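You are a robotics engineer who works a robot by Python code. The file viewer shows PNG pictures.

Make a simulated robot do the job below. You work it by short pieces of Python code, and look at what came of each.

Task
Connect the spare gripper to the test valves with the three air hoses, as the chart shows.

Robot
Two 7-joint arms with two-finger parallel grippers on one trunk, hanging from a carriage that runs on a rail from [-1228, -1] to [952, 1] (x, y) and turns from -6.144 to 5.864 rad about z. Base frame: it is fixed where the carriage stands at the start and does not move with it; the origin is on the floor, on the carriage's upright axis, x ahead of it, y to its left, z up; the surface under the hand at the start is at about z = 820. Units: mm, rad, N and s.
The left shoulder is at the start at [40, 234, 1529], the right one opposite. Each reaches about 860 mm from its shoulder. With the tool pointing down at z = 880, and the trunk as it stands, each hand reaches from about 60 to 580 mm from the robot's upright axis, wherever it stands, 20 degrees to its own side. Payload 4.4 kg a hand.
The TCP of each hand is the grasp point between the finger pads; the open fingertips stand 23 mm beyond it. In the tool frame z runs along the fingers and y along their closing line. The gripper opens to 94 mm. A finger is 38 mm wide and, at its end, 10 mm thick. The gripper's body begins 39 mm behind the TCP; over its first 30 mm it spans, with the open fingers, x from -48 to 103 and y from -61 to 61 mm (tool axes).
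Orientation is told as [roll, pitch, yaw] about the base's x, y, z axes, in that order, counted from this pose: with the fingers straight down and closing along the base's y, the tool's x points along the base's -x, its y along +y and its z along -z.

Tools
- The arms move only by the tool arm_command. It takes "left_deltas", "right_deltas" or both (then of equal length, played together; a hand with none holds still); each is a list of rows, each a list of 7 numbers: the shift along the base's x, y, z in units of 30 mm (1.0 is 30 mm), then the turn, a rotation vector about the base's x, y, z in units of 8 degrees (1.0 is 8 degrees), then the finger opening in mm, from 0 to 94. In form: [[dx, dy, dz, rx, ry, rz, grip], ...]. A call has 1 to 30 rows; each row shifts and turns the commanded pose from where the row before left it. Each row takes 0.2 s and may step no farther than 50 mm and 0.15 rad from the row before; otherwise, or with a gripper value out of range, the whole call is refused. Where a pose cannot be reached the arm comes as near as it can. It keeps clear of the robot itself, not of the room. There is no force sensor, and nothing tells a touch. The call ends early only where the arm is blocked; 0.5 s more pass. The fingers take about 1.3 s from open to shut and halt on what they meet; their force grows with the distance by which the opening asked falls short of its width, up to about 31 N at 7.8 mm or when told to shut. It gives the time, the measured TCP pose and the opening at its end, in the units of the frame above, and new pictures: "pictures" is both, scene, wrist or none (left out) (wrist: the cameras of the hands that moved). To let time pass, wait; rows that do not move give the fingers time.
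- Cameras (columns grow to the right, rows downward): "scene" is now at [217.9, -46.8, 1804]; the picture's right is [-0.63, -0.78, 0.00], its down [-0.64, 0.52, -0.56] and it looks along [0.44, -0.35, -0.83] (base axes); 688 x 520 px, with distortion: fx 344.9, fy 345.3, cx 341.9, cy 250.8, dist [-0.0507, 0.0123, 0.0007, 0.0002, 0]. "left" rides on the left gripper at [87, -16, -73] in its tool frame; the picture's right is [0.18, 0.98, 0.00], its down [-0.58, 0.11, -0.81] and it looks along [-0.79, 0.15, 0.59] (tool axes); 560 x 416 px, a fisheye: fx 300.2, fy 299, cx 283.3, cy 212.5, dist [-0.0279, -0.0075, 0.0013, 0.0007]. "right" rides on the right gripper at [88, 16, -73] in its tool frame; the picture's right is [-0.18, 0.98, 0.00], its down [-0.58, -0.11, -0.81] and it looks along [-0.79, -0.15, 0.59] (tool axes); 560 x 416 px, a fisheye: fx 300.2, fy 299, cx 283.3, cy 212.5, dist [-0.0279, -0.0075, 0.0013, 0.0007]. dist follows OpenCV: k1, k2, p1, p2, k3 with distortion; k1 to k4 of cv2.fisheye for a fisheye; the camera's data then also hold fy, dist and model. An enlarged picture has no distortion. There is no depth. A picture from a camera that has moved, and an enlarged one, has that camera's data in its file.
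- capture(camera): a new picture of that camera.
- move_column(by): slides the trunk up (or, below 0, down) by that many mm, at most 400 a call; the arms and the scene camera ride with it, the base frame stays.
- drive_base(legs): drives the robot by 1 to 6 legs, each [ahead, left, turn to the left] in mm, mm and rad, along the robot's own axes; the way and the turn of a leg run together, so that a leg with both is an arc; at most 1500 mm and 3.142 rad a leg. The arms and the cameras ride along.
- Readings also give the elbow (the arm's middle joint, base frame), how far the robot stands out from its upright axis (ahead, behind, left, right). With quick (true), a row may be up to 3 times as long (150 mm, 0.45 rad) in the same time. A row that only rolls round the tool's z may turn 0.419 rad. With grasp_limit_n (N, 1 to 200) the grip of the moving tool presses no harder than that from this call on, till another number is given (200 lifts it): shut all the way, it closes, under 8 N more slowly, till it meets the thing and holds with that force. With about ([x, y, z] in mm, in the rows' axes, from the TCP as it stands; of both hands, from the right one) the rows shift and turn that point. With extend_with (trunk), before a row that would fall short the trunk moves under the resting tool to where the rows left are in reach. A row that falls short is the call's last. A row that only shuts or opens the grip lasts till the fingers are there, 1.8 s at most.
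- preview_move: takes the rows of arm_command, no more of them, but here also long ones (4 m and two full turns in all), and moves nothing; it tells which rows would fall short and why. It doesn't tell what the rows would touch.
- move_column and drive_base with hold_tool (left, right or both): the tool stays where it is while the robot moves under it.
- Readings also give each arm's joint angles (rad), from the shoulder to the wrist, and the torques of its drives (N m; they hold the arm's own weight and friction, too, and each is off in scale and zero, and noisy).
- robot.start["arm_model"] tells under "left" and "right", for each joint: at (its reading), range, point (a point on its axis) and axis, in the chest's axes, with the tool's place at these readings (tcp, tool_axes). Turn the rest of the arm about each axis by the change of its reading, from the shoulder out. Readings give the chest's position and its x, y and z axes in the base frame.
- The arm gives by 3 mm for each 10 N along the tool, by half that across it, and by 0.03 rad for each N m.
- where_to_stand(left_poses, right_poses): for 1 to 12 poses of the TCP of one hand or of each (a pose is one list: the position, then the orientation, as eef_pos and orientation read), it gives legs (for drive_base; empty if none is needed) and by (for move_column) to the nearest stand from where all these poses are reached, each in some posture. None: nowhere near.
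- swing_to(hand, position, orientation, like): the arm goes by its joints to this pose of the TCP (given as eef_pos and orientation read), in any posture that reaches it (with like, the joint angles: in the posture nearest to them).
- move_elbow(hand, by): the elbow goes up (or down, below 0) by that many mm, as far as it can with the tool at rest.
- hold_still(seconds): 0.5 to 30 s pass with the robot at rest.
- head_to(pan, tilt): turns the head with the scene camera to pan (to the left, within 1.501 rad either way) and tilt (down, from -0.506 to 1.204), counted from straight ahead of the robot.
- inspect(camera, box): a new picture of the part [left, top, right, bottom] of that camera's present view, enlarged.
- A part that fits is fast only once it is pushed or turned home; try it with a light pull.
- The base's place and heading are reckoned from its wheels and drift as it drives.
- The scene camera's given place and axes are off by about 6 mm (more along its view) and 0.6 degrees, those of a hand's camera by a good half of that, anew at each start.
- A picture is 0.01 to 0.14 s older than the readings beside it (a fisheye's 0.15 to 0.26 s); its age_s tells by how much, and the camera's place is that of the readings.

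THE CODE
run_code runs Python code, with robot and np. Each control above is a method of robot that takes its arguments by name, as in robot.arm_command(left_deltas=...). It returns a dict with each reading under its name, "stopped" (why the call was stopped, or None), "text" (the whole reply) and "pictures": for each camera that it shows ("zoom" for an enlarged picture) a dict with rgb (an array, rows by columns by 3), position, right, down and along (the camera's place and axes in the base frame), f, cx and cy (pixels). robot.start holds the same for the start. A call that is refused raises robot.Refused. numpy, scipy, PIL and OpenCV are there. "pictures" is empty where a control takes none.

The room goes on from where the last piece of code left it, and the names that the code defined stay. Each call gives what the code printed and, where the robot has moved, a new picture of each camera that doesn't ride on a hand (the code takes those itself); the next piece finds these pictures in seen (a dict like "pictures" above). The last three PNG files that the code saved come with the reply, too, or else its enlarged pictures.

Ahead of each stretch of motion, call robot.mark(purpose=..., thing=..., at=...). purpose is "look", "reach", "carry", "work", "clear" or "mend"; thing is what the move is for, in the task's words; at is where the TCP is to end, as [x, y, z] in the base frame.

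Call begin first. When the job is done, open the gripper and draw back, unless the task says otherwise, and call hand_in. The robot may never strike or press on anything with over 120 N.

Request:
begin()

```text
The code runs in /workdir/runs/start0.
t: 0.0
left_eef_pos: [562.5, 170.0, 1176.7]
left_orientation: [0.0, 0.002, -0.001]
left_gripper_width: 94.2
left_joint angles: [0.689, 0.319, -0.644, 1.482, 0.648, -1.873, 0.602]
left_joint torques: [20.8, 2.73, 2.97, 6.31, 0.06, -0.13, -0.02]
left_elbow: [292.5, 333.6, 1268.3]
right_eef_pos: [400.0, -273.2, 1157.1]
right_orientation: [0.0, 0.0, 0.002]
right_gripper_width: 94.0
right_joint angles: [0.159, 0.499, -0.279, 2.051, 0.581, -2.005, 0.501]
right_joint torques: [11.02, 5.47, 3.4, 5.86, 0.0, 0.1, -0.02]
right_elbow: [122.0, -406.0, 1207.7]
trunk travel left (down, up): [-666.0, 104.0]
robot x, y, heading: [3.2, -1.9, 0.004]
stands out: [616.0, 94.0, 415.0, 483.0]
chest position: [-0.1, 0.6, 1530.0]
chest axes: [[1.0, 0.0, 0.0], [0.0, 1.0, 0.0], [0.0, 0.0, 1.0]]
head pan, tilt: [-0.679, 0.976]
at 0 s; pictures: scene
```

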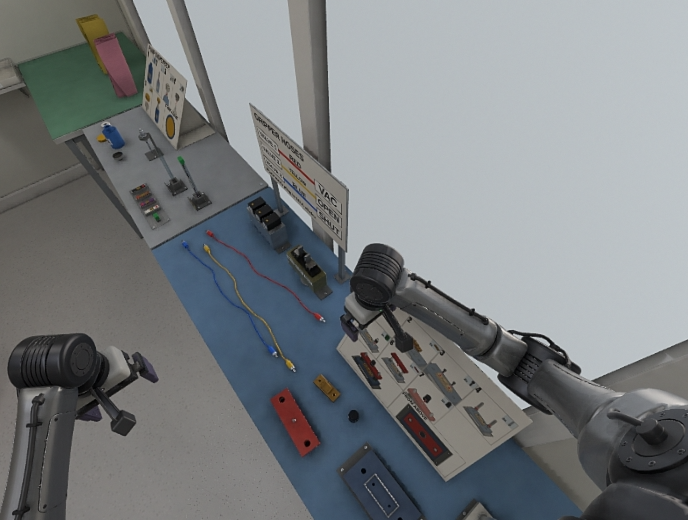

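```python
print(robot.start.keys())
for k,v in robot.start.items():
    if k not in('pictures',): print(k, v)
print({k:v for k,v in robot.start['pictures']['scene'].items() if k!='rgb'})
r1=robot.inspect(camera='scene',box=[235,90,365,260])
r2=robot.inspect(camera='scene',box=[235,185,345,305])
r3=robot.inspect(camera='scene',box=[160,210,340,390])
print(r1['text'])
```

```text
dict_keys(['stopped', 'text', 't', 'left_eef_pos', 'left_orientation', 'left_gripper_width', 'left_joint angles', 'left_joint torques', 'left_elbow', 'right_eef_pos', 'right_orientation', 'right_gripper_width', 'right_joint angles', 'right_joint torques', 'right_elbow', 'trunk travel left (down, up)', 'robot x, y, heading', 'stands out', 'chest position', 'chest axes', 'head pan, tilt', 'pictures', 'arm_model'])
stopped None
text t: 0.0
left_eef_pos: [562.5, 170.0, 1176.7]
left_orientation: [0.0, 0.002, -0.001]
left_gripper_width: 94.2
left_joint angles: [0.689, 0.319, -0.644, 1.482, 0.648, -1.873, 0.602]
left_joint torques: [20.8, 2.73, 2.97, 6.31, 0.06, -0.13, -0.02]
left_elbow: [292.5, 333.6, 1268.3]
right_eef_pos: [400.0, -273.2, 1157.1]
right_orientation: [0.0, 0.0, 0.002]
right_gripper_width: 94.0
right_joint angles: [0.159, 0.499, -0.279, 2.051, 0.581, -2.005, 0.501]
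right_joint torques: [11.02, 5.47, 3.4, 5.86, 0.0, 0.1, -0.02]
right_elbow: [122.0, -406.0, 1207.7]
trunk travel left (down, up): [-666.0, 104.0]
robot x, y, heading: [3.2, -1.9, 0.004]
stands out: [616.0, 94.0, 415.0, 483.0]
chest position: [-0.1, 0.6, 1530.0]
chest axes: [[1.0, 0.0, 0.0], [0.0, 1.0, 0.0], [0.0, 0.0, 1.0]]
head pan, tilt: [-0.679, 0.976]
t 0.0
left_eef_pos [562.5, 170.0, 1176.7]
left_orientation [0.0, 0.002, -0.001]
left_gripper_width 94.2
left_joint angles [0.689, 0.319, -0.644, 1.482, 0.648, -1.873, 0.602]
left_joint torques [20.8, 2.73, 2.97, 6.31, 0.06, -0.13, -0.02]
left_elbow [292.5, 333.6, 1268.3]
right_eef_pos [400.0, -273.2, 1157.1]
right_orientation [0.0, 0.0, 0.002]
right_gripper_width 94.0
right_joint angles [0.159, 0.499, -0.279, 2.051, 0.581, -2.005, 0.501]
right_joint torques [11.02, 5.47, 3.4, 5.86, 0.0, 0.1, -0.02]
right_elbow [122.0, -406.0, 1207.7]
trunk travel left (down, up) [-666.0, 104.0]
robot x, y, heading [3.2, -1.9, 0.004]
stands out [616.0, 94.0, 415.0, 483.0]
chest position [-0.1, 0.6, 1530.0]
chest axes [[1.0, 0.0, 0.0], [0.0, 1.0, 0.0], [0.0, 0.0, 1.0]]
head pan, tilt [-0.679, 0.976]
arm_model {'left': {'at': [0.68993, 0.3194, -0.64403, 1.48248, 0.64752, -1.87326, 0.60196], 'range': [[-1.15192, 2.96706], [-0.40143, 2.56563], [-2.56563, 2.56563], [0.03491, 2.51327], [-2.86234, 2.86234], [-2.00713, 2.00713], [-3.00197, 3.00197]], 'point': [[40.0, 161.4, 0.0], [40.0, 234.3, 0.0], [107.9, 269.6, -82.2], [289.4, 334.1, -262.8], [388.1, 289.2, -255.6], [562.4, 169.6, -189.8], [562.4, 169.6, -244.8]], 'axis': [[0.0, -1.0, 0.0], [0.7712, 0.0, 0.6365], [-0.6044, -0.3139, 0.7323], [-0.3033, -0.7592, -0.5758], [-0.7871, 0.5402, -0.2977], [-0.5659, -0.8245, 0.0001], [0.0003, -0.0001, 1.0]], 'slides': [False, False, False, False, False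, False, False], 'tcp': [562.3, 169.6, -351.8], 'tool_axes': [[-1.0, -0.0004, 0.0003], [-0.0004, 1.0, 0.0001], [-0.0003, 0.0001, -1.0]]}, 'right': {'at': [0.15952, 0.49864, -0.2789, 2.05129, 0.58085, -2.00521, 0.50073], 'range': [[-1.15192, 2.96706], [-0.40143, 2.56563], [-2.56563, 2.56563], [0.03491, 2.51327], [-2.86234, 2.86234], [-2.00713, 2.00713], [-3.00197, 3.00197]], 'point': [[40.0, -161.4, 0.0], [40.0, -234.4, 0.0], [55.7, -288.1, -97.4], [122.6, -405.9, -324.0], [223.3, -370.3, -303.9], [399.5, -274.0, -210.7], [399.5, -274.0, -265.7]], 'axis': [[0.0, -1.0, 0.0], [-0.9873, 0.0, -0.1588], [0.1394, -0.4783, -0.8671], [0.1987, -0.8443, 0.4977], [0.7958, 0.4354, 0.4208], [0.48, -0.8773, -0.0001], [-0.0001, 0.0, -1.0]], 'slides': [False, False, False, False, False, False, False], 'tcp': [399.5, -274.0, -372.7], 'tool_axes': [[-1.0, 0.0, 0.0001], [0.0, 1.0, 0.0], [-0.0001, 0.0, -1.0]]}}
{'position': array([ 217.9,  -46.8, 1804. ]), 'right': array([-0.6286, -0.7777,  0.    ]), 'down': array([-0.6441,  0.5205, -0.5606]), 'along': array([ 0.436 , -0.3524, -0.8281]), 'f': 344.9, 'cx': 341.9, 'cy': 250.8, 'fy': 345.3, 'dist': array([-0.0507,  0.0123,  0.0007,  0.0002,  0.    ]), 'model': 'radial', 'age_s': 0.051}
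2.99 times; it has an f, cx and cy of its own
at 0 s; pictures: 002_zoom.png, 003_zoom.png, 004_zoom.png
```

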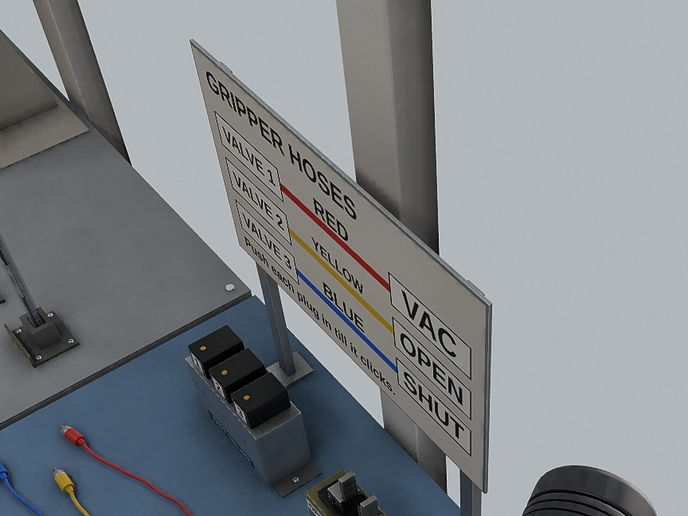

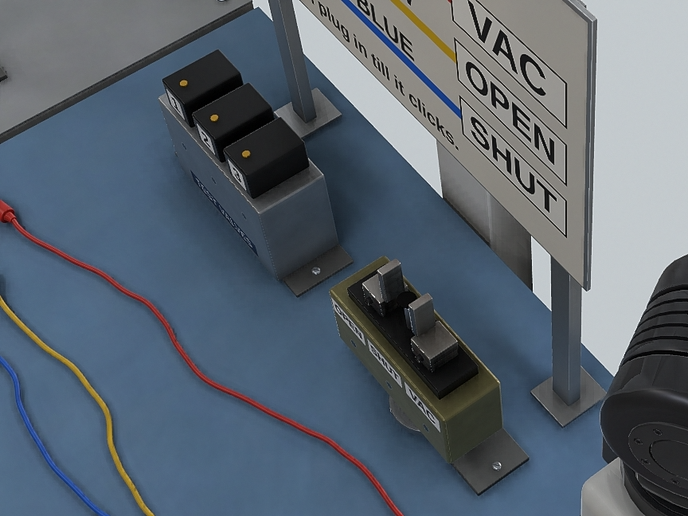

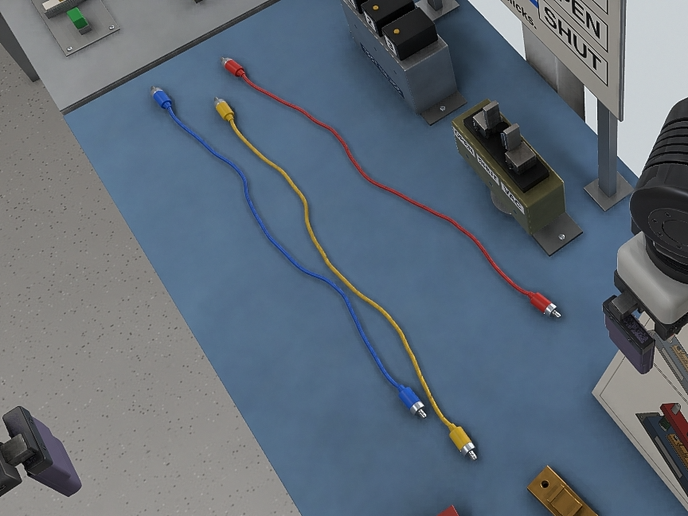

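```python
import cv2
from PIL import Image
from scipy.spatial.transform import Rotation as Rot
np.set_printoptions(precision=3,suppress=True,linewidth=160)
def ray(p,u,v):
    fx=p['f'];fy=p.get('fy',fx)
    if 'dist' in p and p['dist'] is not None and np.any(p['dist']):
        K=np.array([[fx,0,p['cx']],[0,fy,p['cy']],[0,0,1.]])
        pts=np.array([[[u,v]]],float)
        if p.get('model')=='fisheye':
            x,y=cv2.fisheye.undistortPoints(pts,K,np.array(p['dist'],float)[:4])[0,0]
        else:
            x,y=cv2.undistortPoints(pts,K,np.array(p['dist'],float))[0,0]
    else:
        x=(u-p['cx'])/fx;y=(v-p['cy'])/fy
    d=np.array(p['right'])*x+np.array(p['down'])*y+np.array(p['along'])
    return np.array(p['position'],float),d/np.linalg.norm(d)
def onz(p,u,v,z):
    o,d=ray(p,u,v);return o+d*(z-o[2])/d[2]
def ony(p,u,v,y):
    o,d=ray(p,u,v);return o+d*(y-o[1])/d[1]
def proj(p,X):
    X=np.atleast_2d(np.array(X,float))-np.array(p['position'])
    c=np.stack([X@np.array(p['right']),X@np.array(p['down']),X@np.array(p['along'])],1)
    fx=p['f'];fy=p.get('fy',fx)
    K=np.array([[fx,0,p['cx']],[0,fy,p['cy']],[0,0,1.]])
    if 'dist' in p and p['dist'] is not None and np.any(p['dist']):
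        if p.get('model')=='fisheye':
            return cv2.fisheye.projectPoints(c[:,None,:],np.zeros(3),np.zeros(3),K,np.array(p['dist'],float)[:4])[0][:,0]
        return cv2.projectPoints(c[:,None,:],np.zeros(3),np.zeros(3),K,np.array(p['dist'],float))[0][:,0]
    return np.stack([fx*c[:,0]/c[:,2]+p['cx'],fy*c[:,1]/c[:,2]+p['cy']],1)
def tri(obs):
    A=np.zeros((3,3));b=np.zeros(3);R=[]
    for p,u,v in obs:
        o,d=ray(p,u,v);M=np.eye(3)-np.outer(d,d);A+=M;b+=M@o;R.append((o,M))
    X=np.linalg.solve(A,b)
    return X,[float(np.linalg.norm(M@(X-o))) for o,M in R]
z1=r1['pictures']['zoom'];z2=r2['pictures']['zoom'];z3=r3['pictures']['zoom']
print({k:v for k,v in z3.items() if k!='rgb'})
for n,(u,v) in dict(redL=(233,67),yelL=(224,109),bluL=(161,97),redR=(543,304),yelR=(461,440),bluR=(411,401),corner=(64,114),edge=(300,514)).items():
    print(n,onz(z3,u,v,828))
for n,(u,v) in dict(vfoot1=(297,296),vfoot2=(353,259),vfoot3=(280,280),gfoot1=(477,495),gfoot2=(529,458),gfoot3=(453,465),post1=(567,400),post2=(305,120)).items():
    print(n,onz(z2,u,v,822))
```

```text
{'position': array([ 217.9,  -46.8, 1804. ]), 'right': array([-0.629, -0.778,  0.   ]), 'down': array([-0.644,  0.52 , -0.561]), 'along': array([ 0.436, -0.352, -0.828]), 'f': 971.3, 'cx': 608.1, 'cy': 116.5, 'age_s': 0.051}
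redL [1086.537 -142.738  828.   ]
yelL [1034.879 -104.711  828.   ]
bluL [1100.03   -52.614  828.   ]
redR [ 586.688 -255.066  828.   ]
yelR [ 522.464 -105.72   828.   ]
bluR [586.637 -88.236 828.   ]
corner [1150.367   49.908  828.   ]
edge [561.038  52.23  828.   ]
vfoot1 [ 861.119 -288.76   822.   ]
vfoot2 [ 862.921 -343.988  822.   ]
vfoot3 [ 882.755 -286.6    822.   ]
gfoot1 [ 630.717 -295.296  822.   ]
gfoot2 [ 630.616 -343.641  822.   ]
gfoot3 [ 661.501 -296.191  822.   ]
post1 [ 651.325 -396.735  822.   ]
post2 [1011.457 -394.926  822.   ]
at 0 s; pictures: none, as the robot has not moved
```

```python
r4=robot.inspect(camera='scene',box=[235,185,305,255])
r5=robot.inspect(camera='scene',box=[275,235,345,305])
r6=robot.inspect(camera='scene',box=[255,305,345,380])
```

```text
at 0 s; pictures: 005_zoom.png, 006_zoom.png, 007_zoom.png
```

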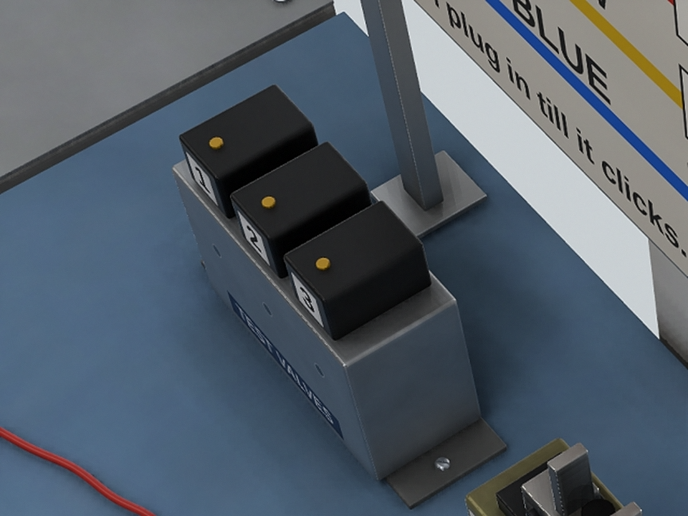

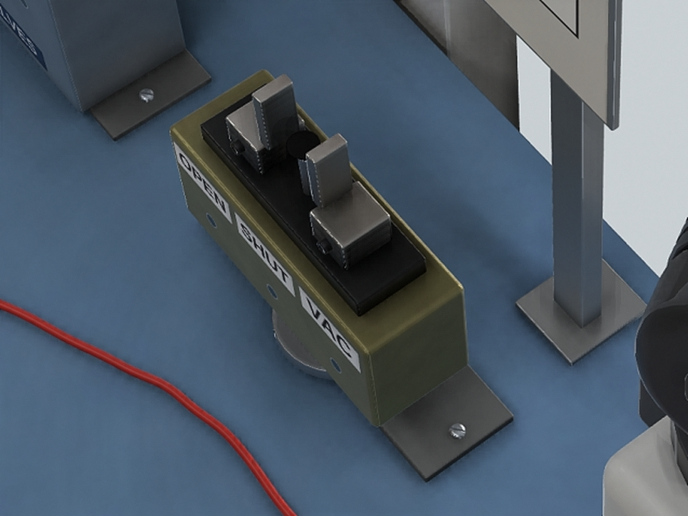

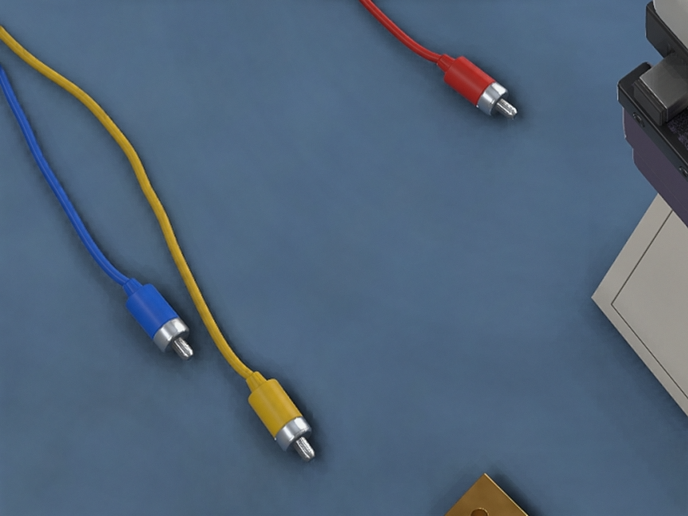

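```python
z4=r4['pictures']['zoom'];z5=r5['pictures']['zoom'];z6=r6['pictures']['zoom']
b=onz(z4,379,479,820);print('valve corner',b)
for n,(u,v) in dict(top=(346,366),topfar=(173,166),p1=(217,252),p2=(267,309),p3=(320,369),sol3top=(318,298),sol3bot=(334,341)).items():
    print(n,ony(z4,u,v,b[1]))
b2=onz(z5,377,428,820);print('grip corner',b2)
for n,(u,v) in dict(top=(368,353),topfar=(170,131),botfar=(188,210),OPEN=(211,221),SHUT=(272,292),VAC=(336,366)).items():
    print(n,ony(z5,u,v,b2[1]))
for n,(u,v) in dict(tip=(515,114),sh=(497,101),collar=(484,92),back=(450,67),relief=(438,59),ytip=(311,457),ysh=(299,438),yback=(261,388),yrel=(249,372),btip=(188,357),bsh=(176,340),bback=(140,295)).items():
    print(n,onz(z6,u,v,827))
print(onz(z6,461,57,827)-onz(z6,445,80,827))
```

```text
valve corner [ 884.96 -286.57  820.  ]
top [ 885.533 -286.57   908.22 ]
topfar [1036.628 -286.57   907.465]
p1 [1014.11 -286.57  865.52]
p2 [ 967.701 -286.57   867.456]
p3 [ 920.133 -286.57   869.935]
sol3top [ 895.666 -286.57   946.63 ]
sol3bot [ 891.421 -286.57   920.421]
grip corner [ 664.574 -295.292  820.   ]
top [ 663.09  -295.292  889.161]
topfar [ 810.101 -295.292  881.711]
botfar [ 811.219 -295.292  815.176]
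OPEN [ 788.511 -295.292  834.134]
SHUT [ 740.86  -295.292  834.626]
VAC [ 692.659 -295.292  835.673]
tip [ 564.436 -260.825  827.   ]
sh [ 574.321 -258.323  827.   ]
collar [ 581.353 -256.396  827.   ]
back [ 600.464 -251.73   827.   ]
relief [ 606.947 -249.834  827.   ]
ytip [ 498.968 -106.483  827.   ]
ysh [ 508.305 -106.977  827.   ]
yback [ 534.948 -106.232  827.   ]
yrel [ 543.567 -106.041  827.   ]
btip [564.735 -89.742 827.   ]
bsh [573.887 -89.715 827.   ]
bback [599.602 -88.249 827.   ]
[  4.38 -12.14   0.  ]
at 0 s; pictures: none, as the robot has not moved
```

```python
cl=robot.capture(camera='left')['pictures']['left'];cr=robot.capture(camera='right')['pictures']['right']
def save(p,name,s=1):
    im=Image.fromarray(np.asarray(p['rgb']).astype(np.uint8))
    if s!=1: im=im.resize((int(im.width*s),int(im.height*s)),Image.LANCZOS)
    im.save(name)
save(cl,'l.png',2);save(cr,'r.png',2)
print({k:v for k,v in cr.items() if k!='rgb'})
for n,(u,v) in dict(tl=(191,41),tr=(491,306),br=(487,492)).items():
    print(n,ony(z1,u,v,-385))
```

```text
{'position': array([ 311.6, -257.3, 1229.2]), 'right': array([ 0.184,  0.983, -0.001]), 'down': array([ 0.581, -0.108,  0.806]), 'along': array([ 0.792, -0.149, -0.591]), 'f': 300.2, 'cx': 283.3, 'cy': 212.5, 'fy': 299.0, 'dist': array([-0.028, -0.007,  0.001,  0.001]), 'model': 'fisheye', 'age_s': 0.253}
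tl [1035.318 -385.    1264.286]
tr [ 614.198 -385.    1266.891]
br [ 614.018 -385.    1028.929]
at 0 s; pictures: l.png, r.png
```

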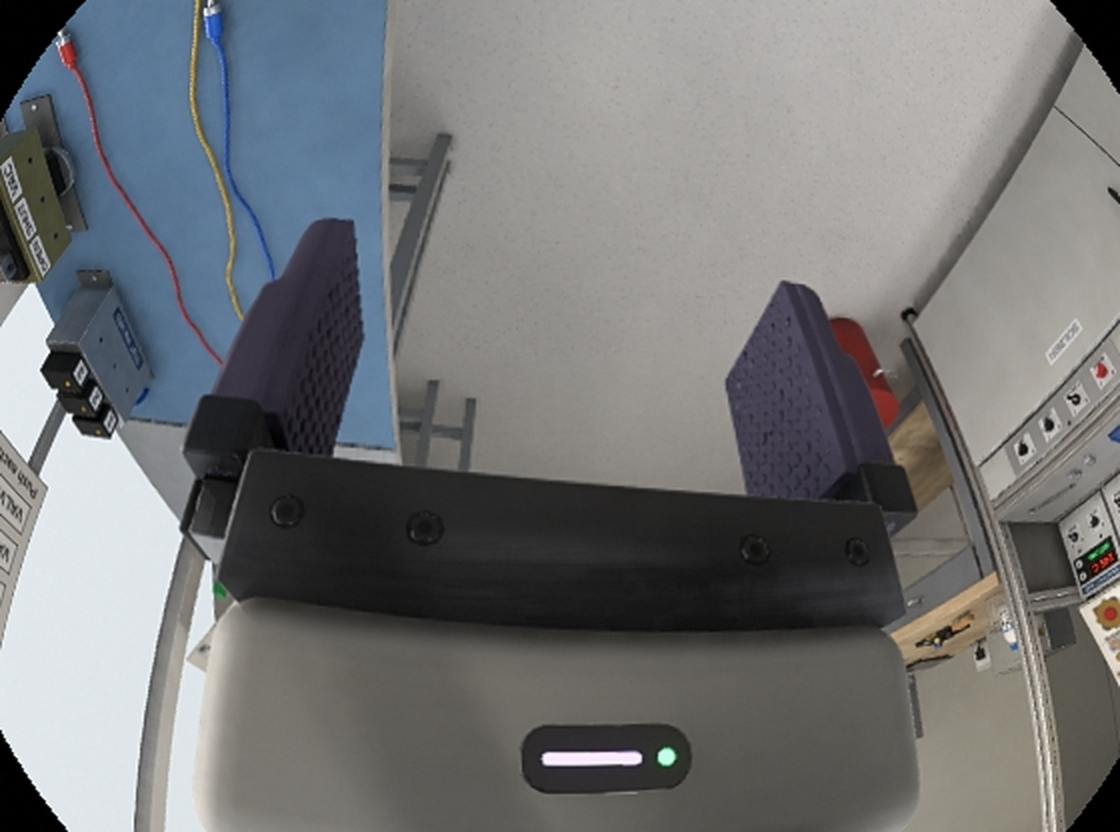

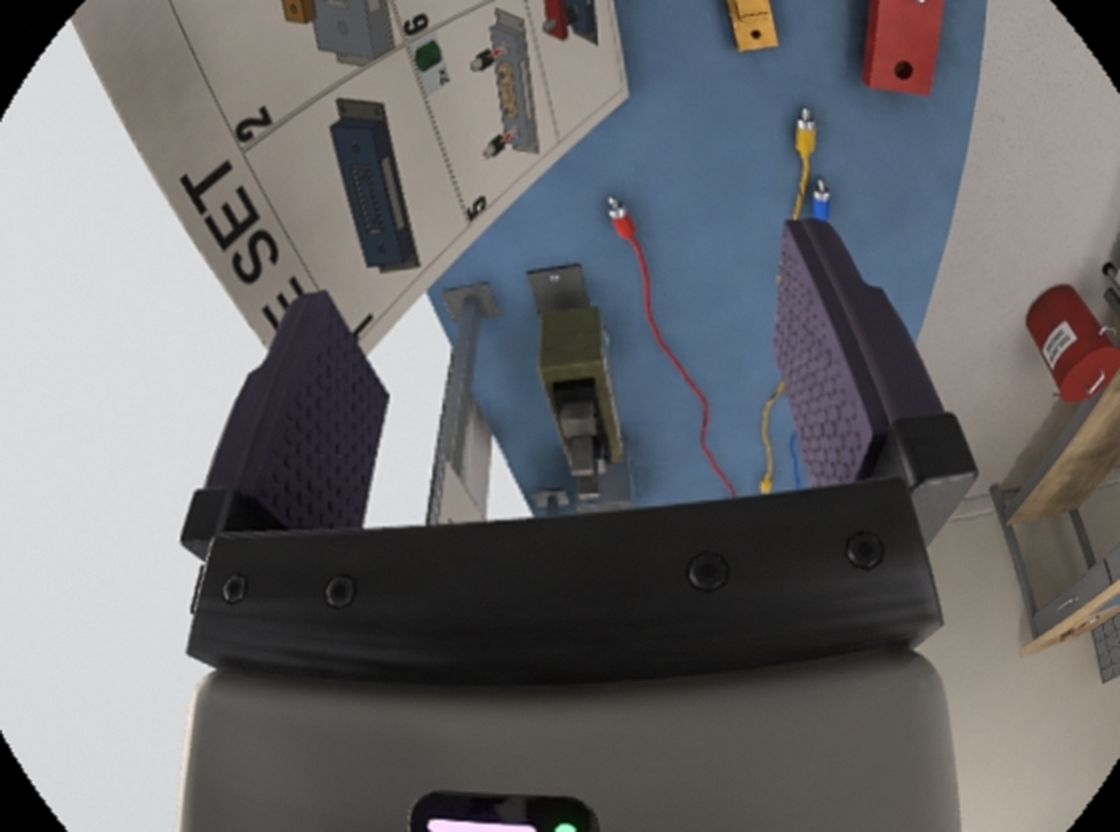

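```python
zl1=robot.inspect(camera='left',box=[0,35,80,150])['pictures']['zoom']
zl2=robot.inspect(camera='left',box=[10,125,100,225])['pictures']['zoom']
zr1=robot.inspect(camera='right',box=[200,80,340,270])['pictures']['zoom']
```

```text
at 0 s; pictures: 010_zoom.png, 011_zoom.png, 012_zoom.png
```

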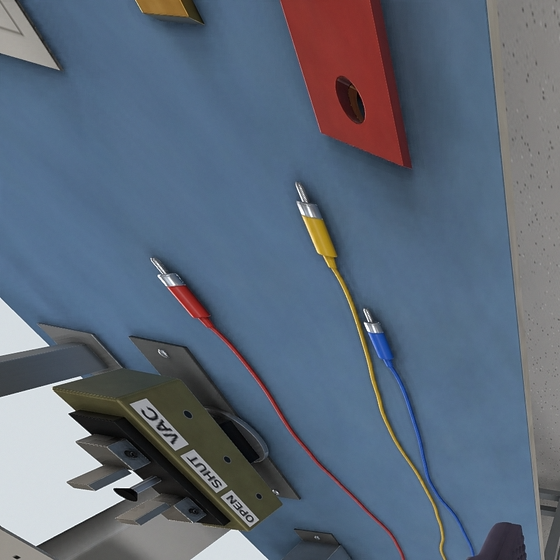

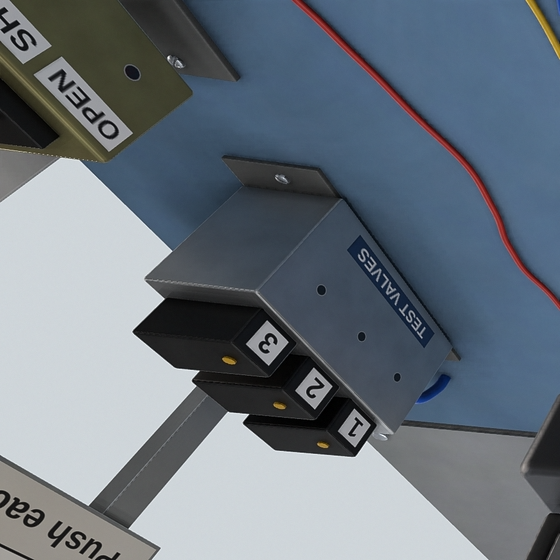

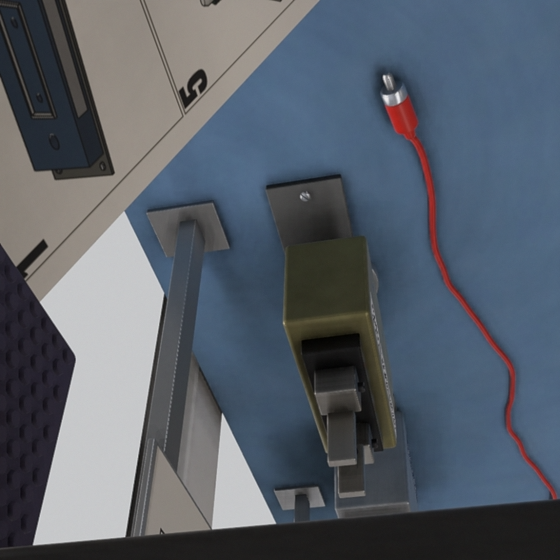

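```python
P={}
for n,o in dict(V1=[(z4,217,252),(zl2,397,377.5)],V2=[(z4,267,309),(zl2,361,337)],V3=[(z4,320,369),(zl2,321.5,290)],
  OPEN=[(z5,211,221),(zl2,132,72.5),(zl1,251,489)],SHUT=[(z5,272,292),(zl1,227,460)],VAC=[(z5,336,366),(zl1,187.5,414)],
  screwV=[(z4,442,464),(zl2,282,179)],screwG=[(z5,457,431),(zl1,163,353),(zr1,305,196)],
  redtip=[(z6,515,114),(zl1,152,259),(zr1,388,74)],ytip=[(z6,311,457),(zl1,298,182)],btip=[(z6,188,357),(zl1,366,308)],
  vtop=[(z4,346,366),(zl2,258,290)],sol3=[(z4,322,264),(zl2,229,360)],gtop=[(z5,368,353),(zl1,124,400),(zr1,372,311)],
  chartbr=[(z1,487,492),(zr1,157,446)],jaw=[(z5,326,149),(zr1,342,462)]).items():
    X,e=tri(o);P[n]=X;print(n,X,np.round(e,1))
```

```text
V1 [1001.574 -283.846  878.135] [1.6 1.6]
V2 [ 956.697 -284.16   878.707] [1.7 1.7]
V3 [ 912.55  -284.966  877.585] [1.6 1.6]
OPEN [ 756.249 -283.17   881.545] [3.8 2.8 6.2]
SHUT [ 715.901 -283.566  880.362] [0.3 0.3]
VAC [ 670.671 -283.914  879.938] [0.3 0.3]
screwV [ 870.276 -313.741  822.983] [1.1 1.1]
screwG [ 642.439 -326.12   819.387] [4.5 0.7 4.4]
redtip [ 567.101 -265.444  821.81 ] [3.4 1.  2.6]
ytip [ 499.079 -106.658  829.583] [0.9 0.9]
btip [563.279 -89.576 831.434] [0.1 0.1]
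vtop [ 884.101 -286.997  907.81 ] [1.5 1.5]
sol3 [ 912.489 -299.812  941.801] [1.8 1.8]
gtop [ 651.039 -289.888  915.492] [1.8 1.7 3.2]
chartbr [ 620.116 -393.283 1016.653] [2.8 2.8]
jaw [ 700.267 -314.253  984.615] [4.3 4.3]
at 0 s; pictures: none, as the robot has not moved
```

```python
s0=robot.start['pictures']['scene']
for n,(p,u,v) in dict(sL=(z1,338,5),sM=(z1,372,5),sR=(z1,431,5),sL2=(z1,384,430),sR2=(z1,446,470),r1=(zr1,163,295),r2=(zr1,194,360),r3=(zr1,221,415),r4=(zr1,212,520),l1=(cl,70,400),l2=(cl,88,400),s2=(s0,168,2),s3=(s0,185,2),s4=(s0,217,130),s5=(s0,228,130)).items():
    o,d=ray(p,u,v)
    print(n,[np.round(o+d*(y-o[1])/d[1]) for y in (-450,-500,-550,-600,-700)])
for u,v in [(500,424),(560,398),(688,342),(688,400),(540,450)]:
    print(u,v,onz(s0,u,v,820),onz(s0,u,v,0))
print('placard',tri([(s0,337,346),(cr,314,47)]),)
for u,v in [(531,423),(445,480)]: print(ony(s0,u,v,-400),onz(s0,u,v,820))
```

```text
sL [array([ 884., -450., 1344.]), array([ 967., -500., 1287.]), array([1050., -550., 1230.]), array([1132., -600., 1173.]), array([1297., -700., 1059.])]
sM [array([ 835., -450., 1367.]), array([ 912., -500., 1312.]), array([ 989., -550., 1258.]), array([1065., -600., 1204.]), array([1218., -700., 1095.])]
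sR [array([ 761., -450., 1401.]), array([ 829., -500., 1351.]), array([ 896., -550., 1301.]), array([ 963., -600., 1251.]), array([1098., -700., 1151.])]
sL2 [array([ 889., -450.,  787.]), array([ 972., -500.,  661.]), array([1055., -550.,  535.]), array([1139., -600.,  409.]), array([1305., -700.,  157.])]
sR2 [array([ 763., -450.,  841.]), array([ 831., -500.,  721.]), array([ 898., -550.,  602.]), array([ 966., -600.,  482.]), array([1101., -700.,  243.])]
r1 [array([ 713., -450.,  821.]), array([ 817., -500.,  715.]), array([ 921., -550.,  610.]), array([1025., -600.,  504.]), array([1233., -700.,  292.])]
r2 [array([ 786., -450.,  824.]), array([ 910., -500.,  718.]), array([1033., -550.,  613.]), array([1156., -600.,  508.]), array([1403., -700.,  297.])]
r3 [array([ 863., -450.,  824.]), array([1006., -500.,  719.]), array([1149., -550.,  614.]), array([1292., -600.,  509.]), array([1579., -700.,  299.])]
r4 [array([ 864., -450.,  926.]), array([1008., -500.,  847.]), array([1151., -550.,  769.]), array([1295., -600.,  690.]), array([1581., -700.,  533.])]
l1 [array([1604., -450., 1394.]), array([1697., -500., 1406.]), array([1791., -550., 1418.]), array([1884., -600., 1429.]), array([2071., -700., 1453.])]
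l2 [array([1781., -450., 1386.]), array([1889., -500., 1397.]), array([1997., -550., 1408.]), array([2105., -600., 1419.]), array([2321., -700., 1442.])]
s2 [array([1718., -450., 1311.]), array([1904., -500., 1250.]), array([2090., -550., 1189.]), array([2276., -600., 1128.]), array([2648., -700., 1006.])]
s3 [array([1523., -450., 1363.]), array([1685., -500., 1308.]), array([1847., -550., 1253.]), array([2008., -600., 1198.]), array([2332., -700., 1089.])]
s4 [array([1652., -450.,  796.]), array([1830., -500.,  670.]), array([2008., -550.,  545.]), array([2186., -600.,  420.]), array([2542., -700.,  170.])]
s5 [array([1491., -450.,  887.]), array([1649., -500.,  773.]), array([1807., -550.,  660.]), array([1965., -600.,  546.]), array([2281., -700.,  319.])]
500 424 [  52.153 -443.856  820.   ] [ -85.97  -774.737    0.   ]
560 398 [ -14.401 -624.036  820.   ] [ -207.985 -1105.066    -0.   ]
688 342 [ -181.922 -1072.322   820.   ] [ -515.106 -1926.923     0.   ]
688 400 [-250.271 -896.872  820.   ] [ -640.413 -1605.266     0.   ]
540 450 [ -51.397 -473.444  820.   ] [-275.811 -828.981    0.   ]
placard (array([ 486.615, -245.806,  806.241]), [2.287148475909228, 2.287148475909217])
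[  51.903 -400.    1052.12 ] [   0.657 -509.04   820.   ]
[ -71.118 -400.       0.997] [  60.167 -239.561  820.   ]
at 0 s; pictures: none, as the robot has not moved
```

```python
from scipy.optimize import least_squares
AM=robot.start['arm_model']
R0=np.diag([-1.,1,-1])
def fk(hand,q,cp=(0,0,1530),hd=0.):
    m=AM[hand];R=np.eye(3);t=np.zeros(3);pts=[]
    for i in range(7):
        a=np.array(m['axis'][i]);a/=np.linalg.norm(a);p=np.array(m['point'][i])
        pts.append(R@p+t)
        Ri=Rot.from_rotvec(a*(q[i]-m['at'][i])).as_matrix()
        t=R@(p-Ri@p)+t;R=R@Ri
    C=Rot.from_euler('z',hd).as_matrix()
    tcp=C@(R@np.array(m['tcp'])+t)+cp
    Rt=C@R@np.array(m['tool_axes']).T
    return tcp,Rt,np.array(pts)@C.T+cp
def Rof(o): return Rot.from_euler('xyz',o).as_matrix()@R0
def oof(R): return Rot.from_matrix(R@R0).as_euler('xyz')
def Rtool(yaw,tilt): return Rof([0,-tilt,yaw])
def ik(hand,pos,R,q0,cp=(0,0,1530),hd=0.,extra=None,w=0.02):
    lo,hi=np.array(AM[hand]['range']).T
    def f(q):
        p,Rt,pts=fk(hand,q,cp,hd)
        r=[(p-pos),200*Rot.from_matrix(Rt@R.T).as_rotvec(),w*(q-q0)]
        if extra: r.append(extra(pts,q))
        return np.concatenate(r)
    s=least_squares(f,np.clip(q0,lo+.06,hi-.06),bounds=(lo+.05,hi-.05))
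    p,Rt,pts=fk(hand,s.x,cp,hd)
    return s.x,np.linalg.norm(p-pos),np.linalg.norm(Rot.from_matrix(Rt@R.T).as_rotvec()),pts
print(Rtool(0,np.radians(25))[:,2])
ql=np.array(robot.start['left_joint angles']);qr=np.array(robot.start['right_joint angles'])
print(fk('left',ql)[0],fk('right',qr)[2][3])
TH=np.radians(25)
for cz in (1530,1450):
  for hand,q0,pos,yaw in [('left',ql,[1086,-143,845],0),('left',ql,[1100,-52,845],0),('left',ql,[1002,-250,895],-np.pi/2),('left',ql,[912,-250,895],-np.pi/2),
     ('right',qr,[590,-255,845],-np.pi+.25),('right',qr,[525,-106,845],-np.pi),('right',qr,[670,-250,895],-np.pi/2),('right',qr,[759,-250,895],-np.pi/2)]:
    q,e,er,pts=ik(hand,np.array(pos,float),Rtool(yaw,TH),q0,(835,0,cz),-np.pi/2)
    print(cz,hand,pos,q,round(e,1),round(er,3),pts[3])
```

```text
[ 0.423  0.    -0.906]
[ 561.966  169.367 1177.617] [ 122.421 -406.017 1206.017]
1530 left [1086, -143, 845] [-0.421  0.261 -0.486  1.525 -0.368 -1.29   2.264] 0.0 0.0 [1151.743   84.198 1185.032]
1530 left [1100, -52, 845] [-0.599  0.313 -0.499  1.574 -0.438 -1.198  2.379] 0.0 0.0 [1170.527  140.794 1216.485]
1530 left [1002, -250, 895] [-0.193  0.491 -0.864  1.69  -0.249 -0.949  1.094] 0.0 0.0 [1224.914    5.492 1190.975]
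1530 left [912, -250, 895] [-0.072  0.35  -1.055  1.607 -0.318 -1.081  1.222] 0.0 0.0 [1172.153  -29.412 1168.708]
1530 right [590, -255, 845] [-0.247  0.147 -0.367  1.401 -0.415 -1.212  1.877] 0.0 0.0 [ 556.952   22.779 1162.081]
1530 right [525, -106, 845] [-0.593  0.084 -0.077  1.562 -0.469 -1.065  1.932] 0.0 0.0 [ 571.523  142.714 1202.92 ]
1530 right [670, -250, 895] [-0.353  0.317 -0.571  1.688 -0.259 -0.886  0.783] 0.0 0.0 [ 499.961   59.995 1182.029]
1530 right [759, -250, 895] [-0.245  0.219 -0.774  1.605 -0.39  -0.998  0.962] 0.0 0.0 [ 540.584   28.093 1165.346]
1450 left [1086, -143, 845] [-0.513  0.322 -0.469  1.852 -0.344 -1.5    2.197] 0.0 0.0 [1174.398  112.286 1122.91 ]
1450 left [1100, -52, 845] [-0.698  0.415 -0.519  1.9   -0.397 -1.402  2.355] 0.0 0.0 [1206.317  163.311 1165.192]
1450 left [1002, -250, 895] [-0.192  0.592 -0.884  1.984 -0.184 -1.169  1.081] 0.0 0.0 [1258.349    2.252 1127.978]
1450 left [912, -250, 895] [-0.063  0.423 -1.073  1.9   -0.26  -1.311  1.173] 0.0 0.0 [1197.922  -32.787 1096.975]
1450 right [590, -255, 845] [-0.336  0.169 -0.332  1.733 -0.395 -1.427  1.759] 0.0 0.0 [ 547.763   54.271 1090.094]
1450 right [525, -106, 845] [-0.715  0.056 -0.028  1.888 -0.438 -1.23   1.789] 0.0 0.0 [ 580.664  181.467 1147.072]
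1450 right [670, -250, 895] [-0.382  0.402 -0.593  1.982 -0.21  -1.115  0.775] 0.0 0.0 [ 470.354   67.094 1114.176]
1450 right [759, -250, 895] [-0.26   0.284 -0.807  1.898 -0.34  -1.234  0.912] 0.0 0.0 [ 517.352   33.181 1090.938]
at 0 s; pictures: none, as the robot has not moved
```

```python
tuck={}
for hand,q0,sg in [('left',ql,1),('right',qr,-1)]:
    pos=np.array([175,sg*240,1090.]);R=Rtool(sg*np.pi/2,TH)
    best=None
    for seed in ([-.5,.2,-.3,2.0,-.4,-1.4,2.0],):
        q,e,er,pts=ik(hand,pos,R,np.array(seed),extra=lambda pts,q:np.array([0.002*(pts[3][1]-sg*290)]))
    tuck[hand]=(pos,R,q)
    print(hand,q,e,er,pts[3],np.hypot(*pts[3][:2]),pts[5],oof(R))
    for s in np.linspace(0,1,9):
        p,Rt,pts=fk(hand,q0+(q-q0)*s);print('  ',np.round(p),np.round(pts[3]),np.round(pts[5]))
```

```text
left [-0.547  0.177 -0.336  2.356 -0.463 -1.92   1.819] 1.1685027056360992e-06 5.538088486683466e-09 [-127.356  289.997 1198.164] 316.72970867809573 [ 174.972  171.597 1236.85 ] [-0.    -0.436  1.571]
   [ 562.  169. 1178.] [ 289.  334. 1267.] [ 562.  169. 1340.]
   [ 519.  165. 1138.] [ 247.  328. 1231.] [ 518.  158. 1300.]
   [ 474.  164. 1107.] [ 200.  323. 1202.] [ 470.  151. 1268.]
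   [ 426.  166. 1084.] [ 148.  317. 1180.] [ 420.  148. 1244.]
   [ 377.  173. 1069.] [  94.  312. 1166.] [ 369.  147. 1229.]
   [ 327.  184. 1062.] [  37.  306. 1161.] [ 319.  150. 1220.]
   [ 276.  199. 1063.] [ -19.  301. 1165.] [ 269.  155. 1219.]
   [ 225.  218. 1073.] [ -74.  295. 1177.] [ 221.  163. 1225.]
   [ 175.  240. 1090.] [-127.  290. 1198.] [ 175.  172. 1237.]
right [-0.546  0.177 -0.336  2.356 -0.463 -1.92   1.819] 1.1673378839288014e-06 5.5348225020514634e-09 [-127.28  -289.996 1198.13 ] 316.6988821142697 [ 174.995 -171.525 1236.817] [ 0.    -0.436 -1.571]
   [ 399. -274. 1157.] [ 122. -406. 1206.] [ 399. -274. 1319.]
   [ 374. -266. 1135.] [  94. -392. 1193.] [ 373. -257. 1296.]
   [ 348. -259. 1116.] [  64. -378. 1184.] [ 346. -242. 1277.]
   [ 320. -252. 1102.] [  33. -364. 1177.] [ 317. -227. 1262.]
   [ 292. -247. 1092.] [   1. -350. 1174.] [ 288. -214. 1250.]
   [ 263. -243. 1085.] [ -32. -335. 1175.] [ 259. -202. 1242.]
   [ 234. -241. 1083.] [ -64. -320. 1179.] [ 230. -190. 1237.]
   [ 204. -240. 1085.] [ -96. -305. 1187.] [ 202. -180. 1236.]
   [ 175. -240. 1090.] [-127. -290. 1198.] [ 175. -172. 1237.]
at 0 s; pictures: none, as the robot has not moved
```

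```python
def show(r):
    print('stopped',r['stopped'],'t',r['t'])
    for h in ('left','right'):
        if h+'_eef_pos' in r: print(h,r[h+'_eef_pos'],r[h+'_orientation'],r[h+'_gripper_width'],'elbow',r[h+'_elbow'],'q',r[h+'_joint angles'])
    print(r.get('robot x, y, heading'),r.get('stands out'),r.get('chest position'),r.get('head pan, tilt'))
for hand in ('right','left'):
    pos,R,q=tuck[hand]
    robot.mark(purpose='reach',thing='red hose',at=list(map(float,pos)))
    r=robot.swing_to(hand=hand,position=list(map(float,pos)),orientation=list(map(float,oof(R))),like=list(map(float,q)));show(r)
```

```text
stopped None t 2.1
left [562.5, 169.9, 1176.6] [0.0, 0.002, -0.001] 94.2 elbow [292.5, 333.6, 1268.3] q [0.689, 0.319, -0.644, 1.482, 0.648, -1.873, 0.602]
right [174.4, -240.4, 1090.2] [0.005, -0.434, -1.572] 94.0 elbow [-135.9, -271.7, 1200.4] q [-0.567, 0.129, -0.304, 2.36, -0.496, -1.887, 1.766]
[3.2, -1.9, 0.004] [616.0, 210.0, 415.0, 338.0] [-0.1, 0.6, 1530.5] [-0.679, 0.976]
stopped None t 5.5
left [174.2, 240.4, 1088.9] [0.0, -0.438, 1.572] 94.2 elbow [-135.7, 276.0, 1200.4] q [-0.56, 0.138, -0.309, 2.358, -0.49, -1.902, 1.775]
right [174.7, -240.5, 1090.1] [0.004, -0.433, -1.568] 94.0 elbow [-135.2, -272.2, 1198.8] q [-0.565, 0.129, -0.304, 2.361, -0.494, -1.892, 1.761]
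[3.2, -1.9, 0.004] [279.0, 209.0, 342.0, 339.0] [-0.1, 0.6, 1529.6] [-0.679, 0.976]
at 5 s; pictures: scene
```

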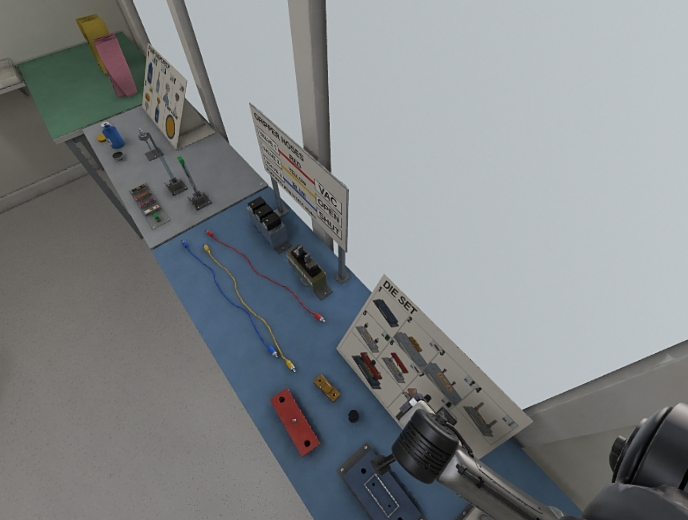

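```python
robot.mark(purpose='reach',thing='red hose',at=[1075,-175,1090])
r=robot.drive_base(legs=[[0,0,-np.pi/2-0.004],[0,832,0]]);show(r)
robot.mark(purpose='look',thing='hoses and ports',at=r['left_eef_pos'])
r=robot.head_to(pan=0,tilt=1.204);show(r)
s1=r['pictures']['scene'];print({k:v for k,v in s1.items() if k!='rgb'})
```

```text
stopped None t 13.8
left [1074.1, -162.8, 1089.3] [0.002, -0.436, 0.042] 94.2 elbow [1095.0, 142.6, 1196.0] q [-0.559, 0.138, -0.309, 2.358, -0.49, -1.902, 1.775]
right [592.6, -184.5, 1090.3] [0.002, -0.434, -3.096] 94.0 elbow [544.8, 123.6, 1198.0] q [-0.565, 0.129, -0.304, 2.361, -0.494, -1.892, 1.761]
[826.4, 1.8, -1.527] [279.0, 209.0, 342.0, 339.0] [826.3, 0.4, 1528.6] [-0.679, 0.976]
stopped None t 15.2
left [1074.5, -163.2, 1089.3] [0.001, -0.438, 0.044] 94.2 elbow [1097.7, 144.7, 1199.4] q [-0.56, 0.138, -0.309, 2.358, -0.49, -1.902, 1.775]
right [593.0, -184.8, 1090.3] [0.004, -0.433, -3.096] 94.0 elbow [544.8, 123.6, 1198.0] q [-0.565, 0.129, -0.304, 2.361, -0.494, -1.892, 1.761]
[826.7, 1.7, -1.527] [266.0, 209.0, 342.0, 339.0] [826.6, 0.1, 1528.7] [-0.002, 1.199]
{'position': array([ 835.2, -217.4, 1788.8]), 'right': array([-0.999, -0.041,  0.   ]), 'down': array([-0.038,  0.931, -0.364]), 'along': array([ 0.015, -0.363, -0.931]), 'f': 344.9, 'cx': 341.9, 'cy': 250.8, 'fy': 345.3, 'dist': array([-0.051,  0.012,  0.001,  0.   ,  0.   ]), 'model': 'radial', 'age_s': 0.036}
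at 15 s; pictures: scene
```

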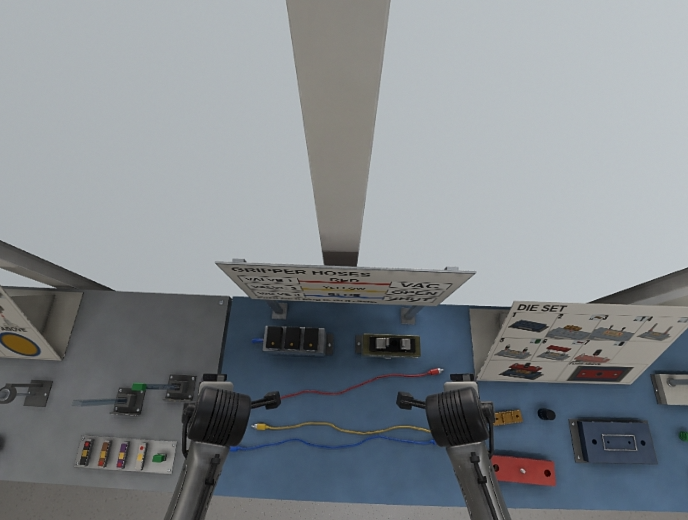

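```python
cl1=robot.capture(camera='left')['pictures']['left'];cr1=robot.capture(camera='right')['pictures']['right']
save(cl1,'l.png',2);save(cr1,'r.png',2)
sz1=robot.inspect(camera='scene',box=[240,305,460,470])['pictures']['zoom'];save(sz1,'s.png',1.6)
```

```text
at 15 s; pictures: l.png, r.png, s.png
```

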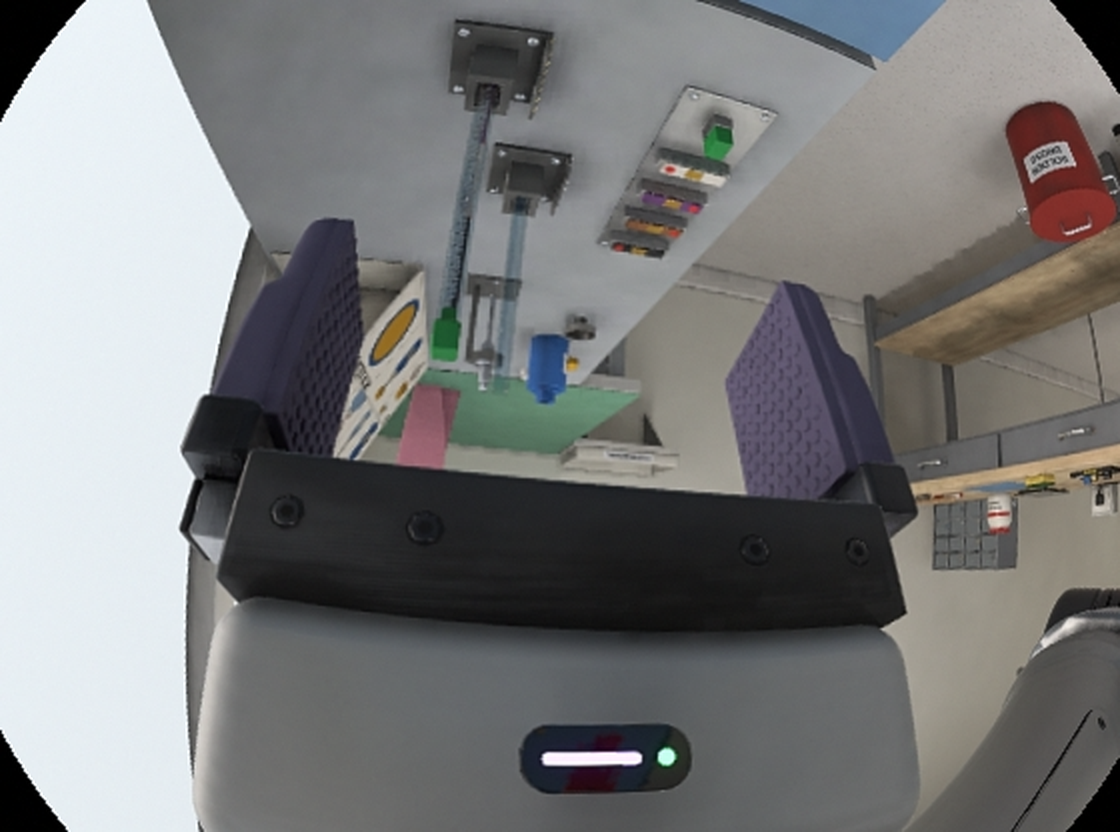

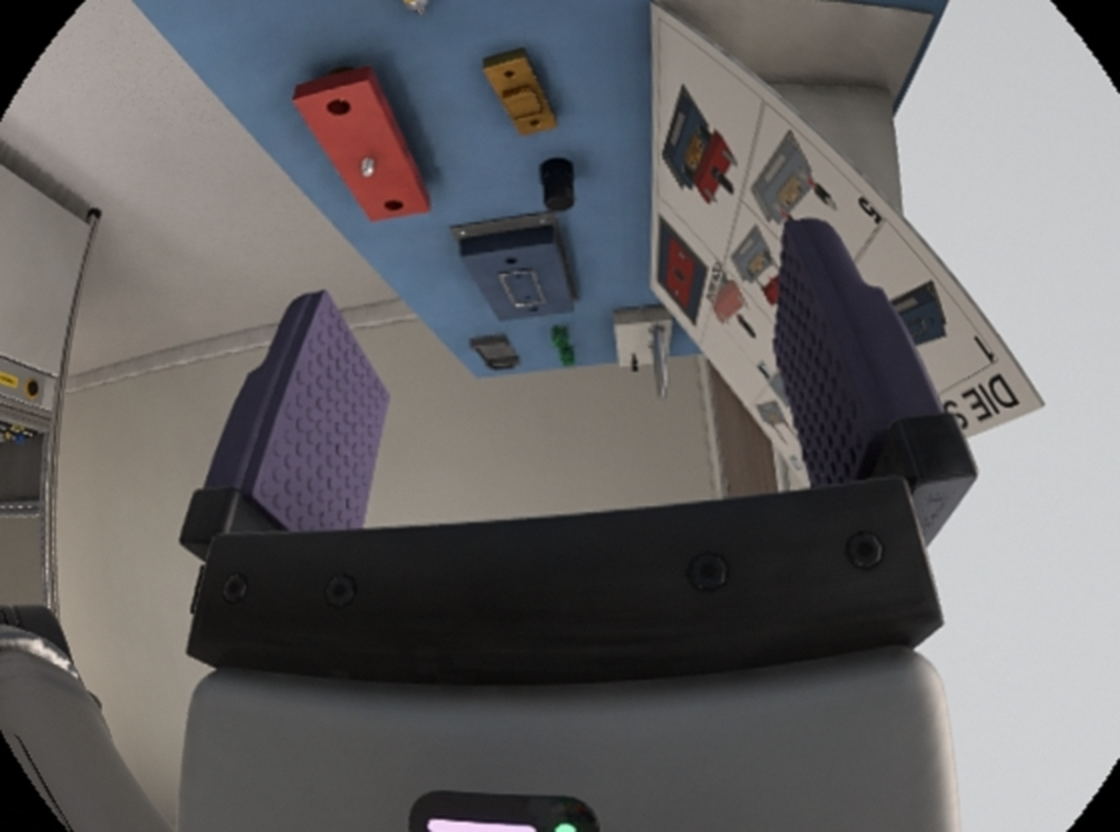

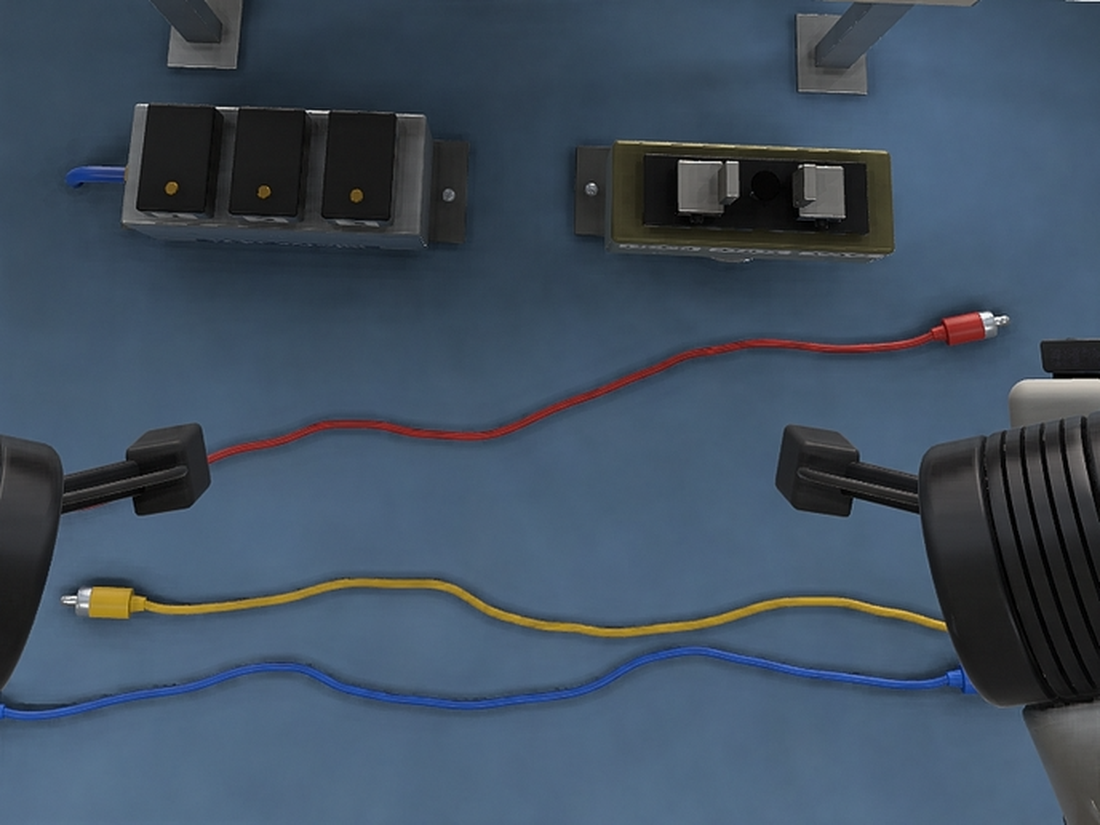

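```python
def toolcam(p,r,hand):
    R=Rof(r[hand+'_orientation']);t=np.array(r[hand+'_eef_pos'])
    q=dict(p);q['position']=R.T@(np.array(p['position'])-t)
    for k in ('right','down','along'): q[k]=R.T@np.array(p[k])
    return q
tc=toolcam(cr1,r,'right');print({k:v for k,v in tc.items() if k!='rgb'})
for n,(u,v,y) in dict(near=(324,292,-47),far=(389,396,-47),far2=(362,528,-47),near2=(251,490,-47),rn=(786,221,47),rf=(774,345,47),rb=(872,440,47)).items():
    print(n,ony(tc,u/2,v/2,y))
tl=toolcam(cl1,r,'left')
for n,(u,v,y) in dict(near=(782,283,47),far=(726,383,47),ln=(353,222,-47),lf=(364,340,-47)).items():
    print(n,ony(tl,u/2,v/2,y))
S=1.6
for n,(u,v,z) in dict(vFL=(122,226,908),vFR=(426,238,908),vBL=(134,104,908),vBR=(428,116,908),b1=(171,188,942),b2=(263,191,942),b3=(356,195,942),gFL=(606,242,915),gFR=(894,252,915),gBL=(612,141,915),gBR=(889,151,915),sV=(448,195,823),sG=(591,189,823),
   rtip=(1009,320,827),rback=(945,331,827),ytip=(62,600,827),yback=(131,603,827)).items():
    print(n,onz(sz1,u/S,v/S,z))
rz=robot.inspect(camera='scene',box=[410,355,460,395])['pictures']['zoom']
```

```text
{'position': array([ 87.884,  14.742, -73.066]), 'right': array([-0.185,  0.983,  0.001]), 'down': array([-0.58 , -0.108, -0.807]), 'along': array([-0.793, -0.15 ,  0.59 ]), 'f': 300.2, 'cx': 283.3, 'cy': 212.5, 'fy': 299.0, 'dist': array([-0.028, -0.007,  0.001,  0.001]), 'model': 'fisheye', 'age_s': 0.237}
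near [ 24.238 -47.     14.26 ]
far [-10.279 -47.     14.414]
far2 [-10.292 -47.    -20.797]
near2 [ 25.056 -47.    -32.177]
rn [14.855 47.    27.558]
rf [-24.781  47.     28.903]
rb [ 14.335  47.    -27.259]
near [16.19  47.    27.415]
far [-19.374  47.     27.015]
ln [ 15.906 -47.     27.046]
lf [-21.634 -47.     28.718]
vFL [1034.379 -287.322  908.   ]
vFR [ 880.342 -287.724  908.   ]
vBL [1035.751 -348.357  908.   ]
vBR [ 882.867 -348.404  908.   ]
b1 [1004.918 -303.475  942.   ]
b2 [ 959.708 -303.879  942.   ]
b3 [ 914.031 -303.827  942.   ]
gFL [ 789.891 -288.891  915.   ]
gFR [ 646.129 -289.92   915.   ]
gBL [ 787.8   -338.589  915.   ]
gBR [ 646.565 -339.307  915.   ]
sV [ 873.776 -318.053  823.   ]
sG [ 794.059 -324.541  823.   ]
rtip [ 566.333 -264.341  827.   ]
rback [ 601.287 -257.299  827.   ]
ytip [1060.43  -108.592  827.   ]
yback [1024.93  -108.657  827.   ]
at 15 s; pictures: 022_zoom.png
```

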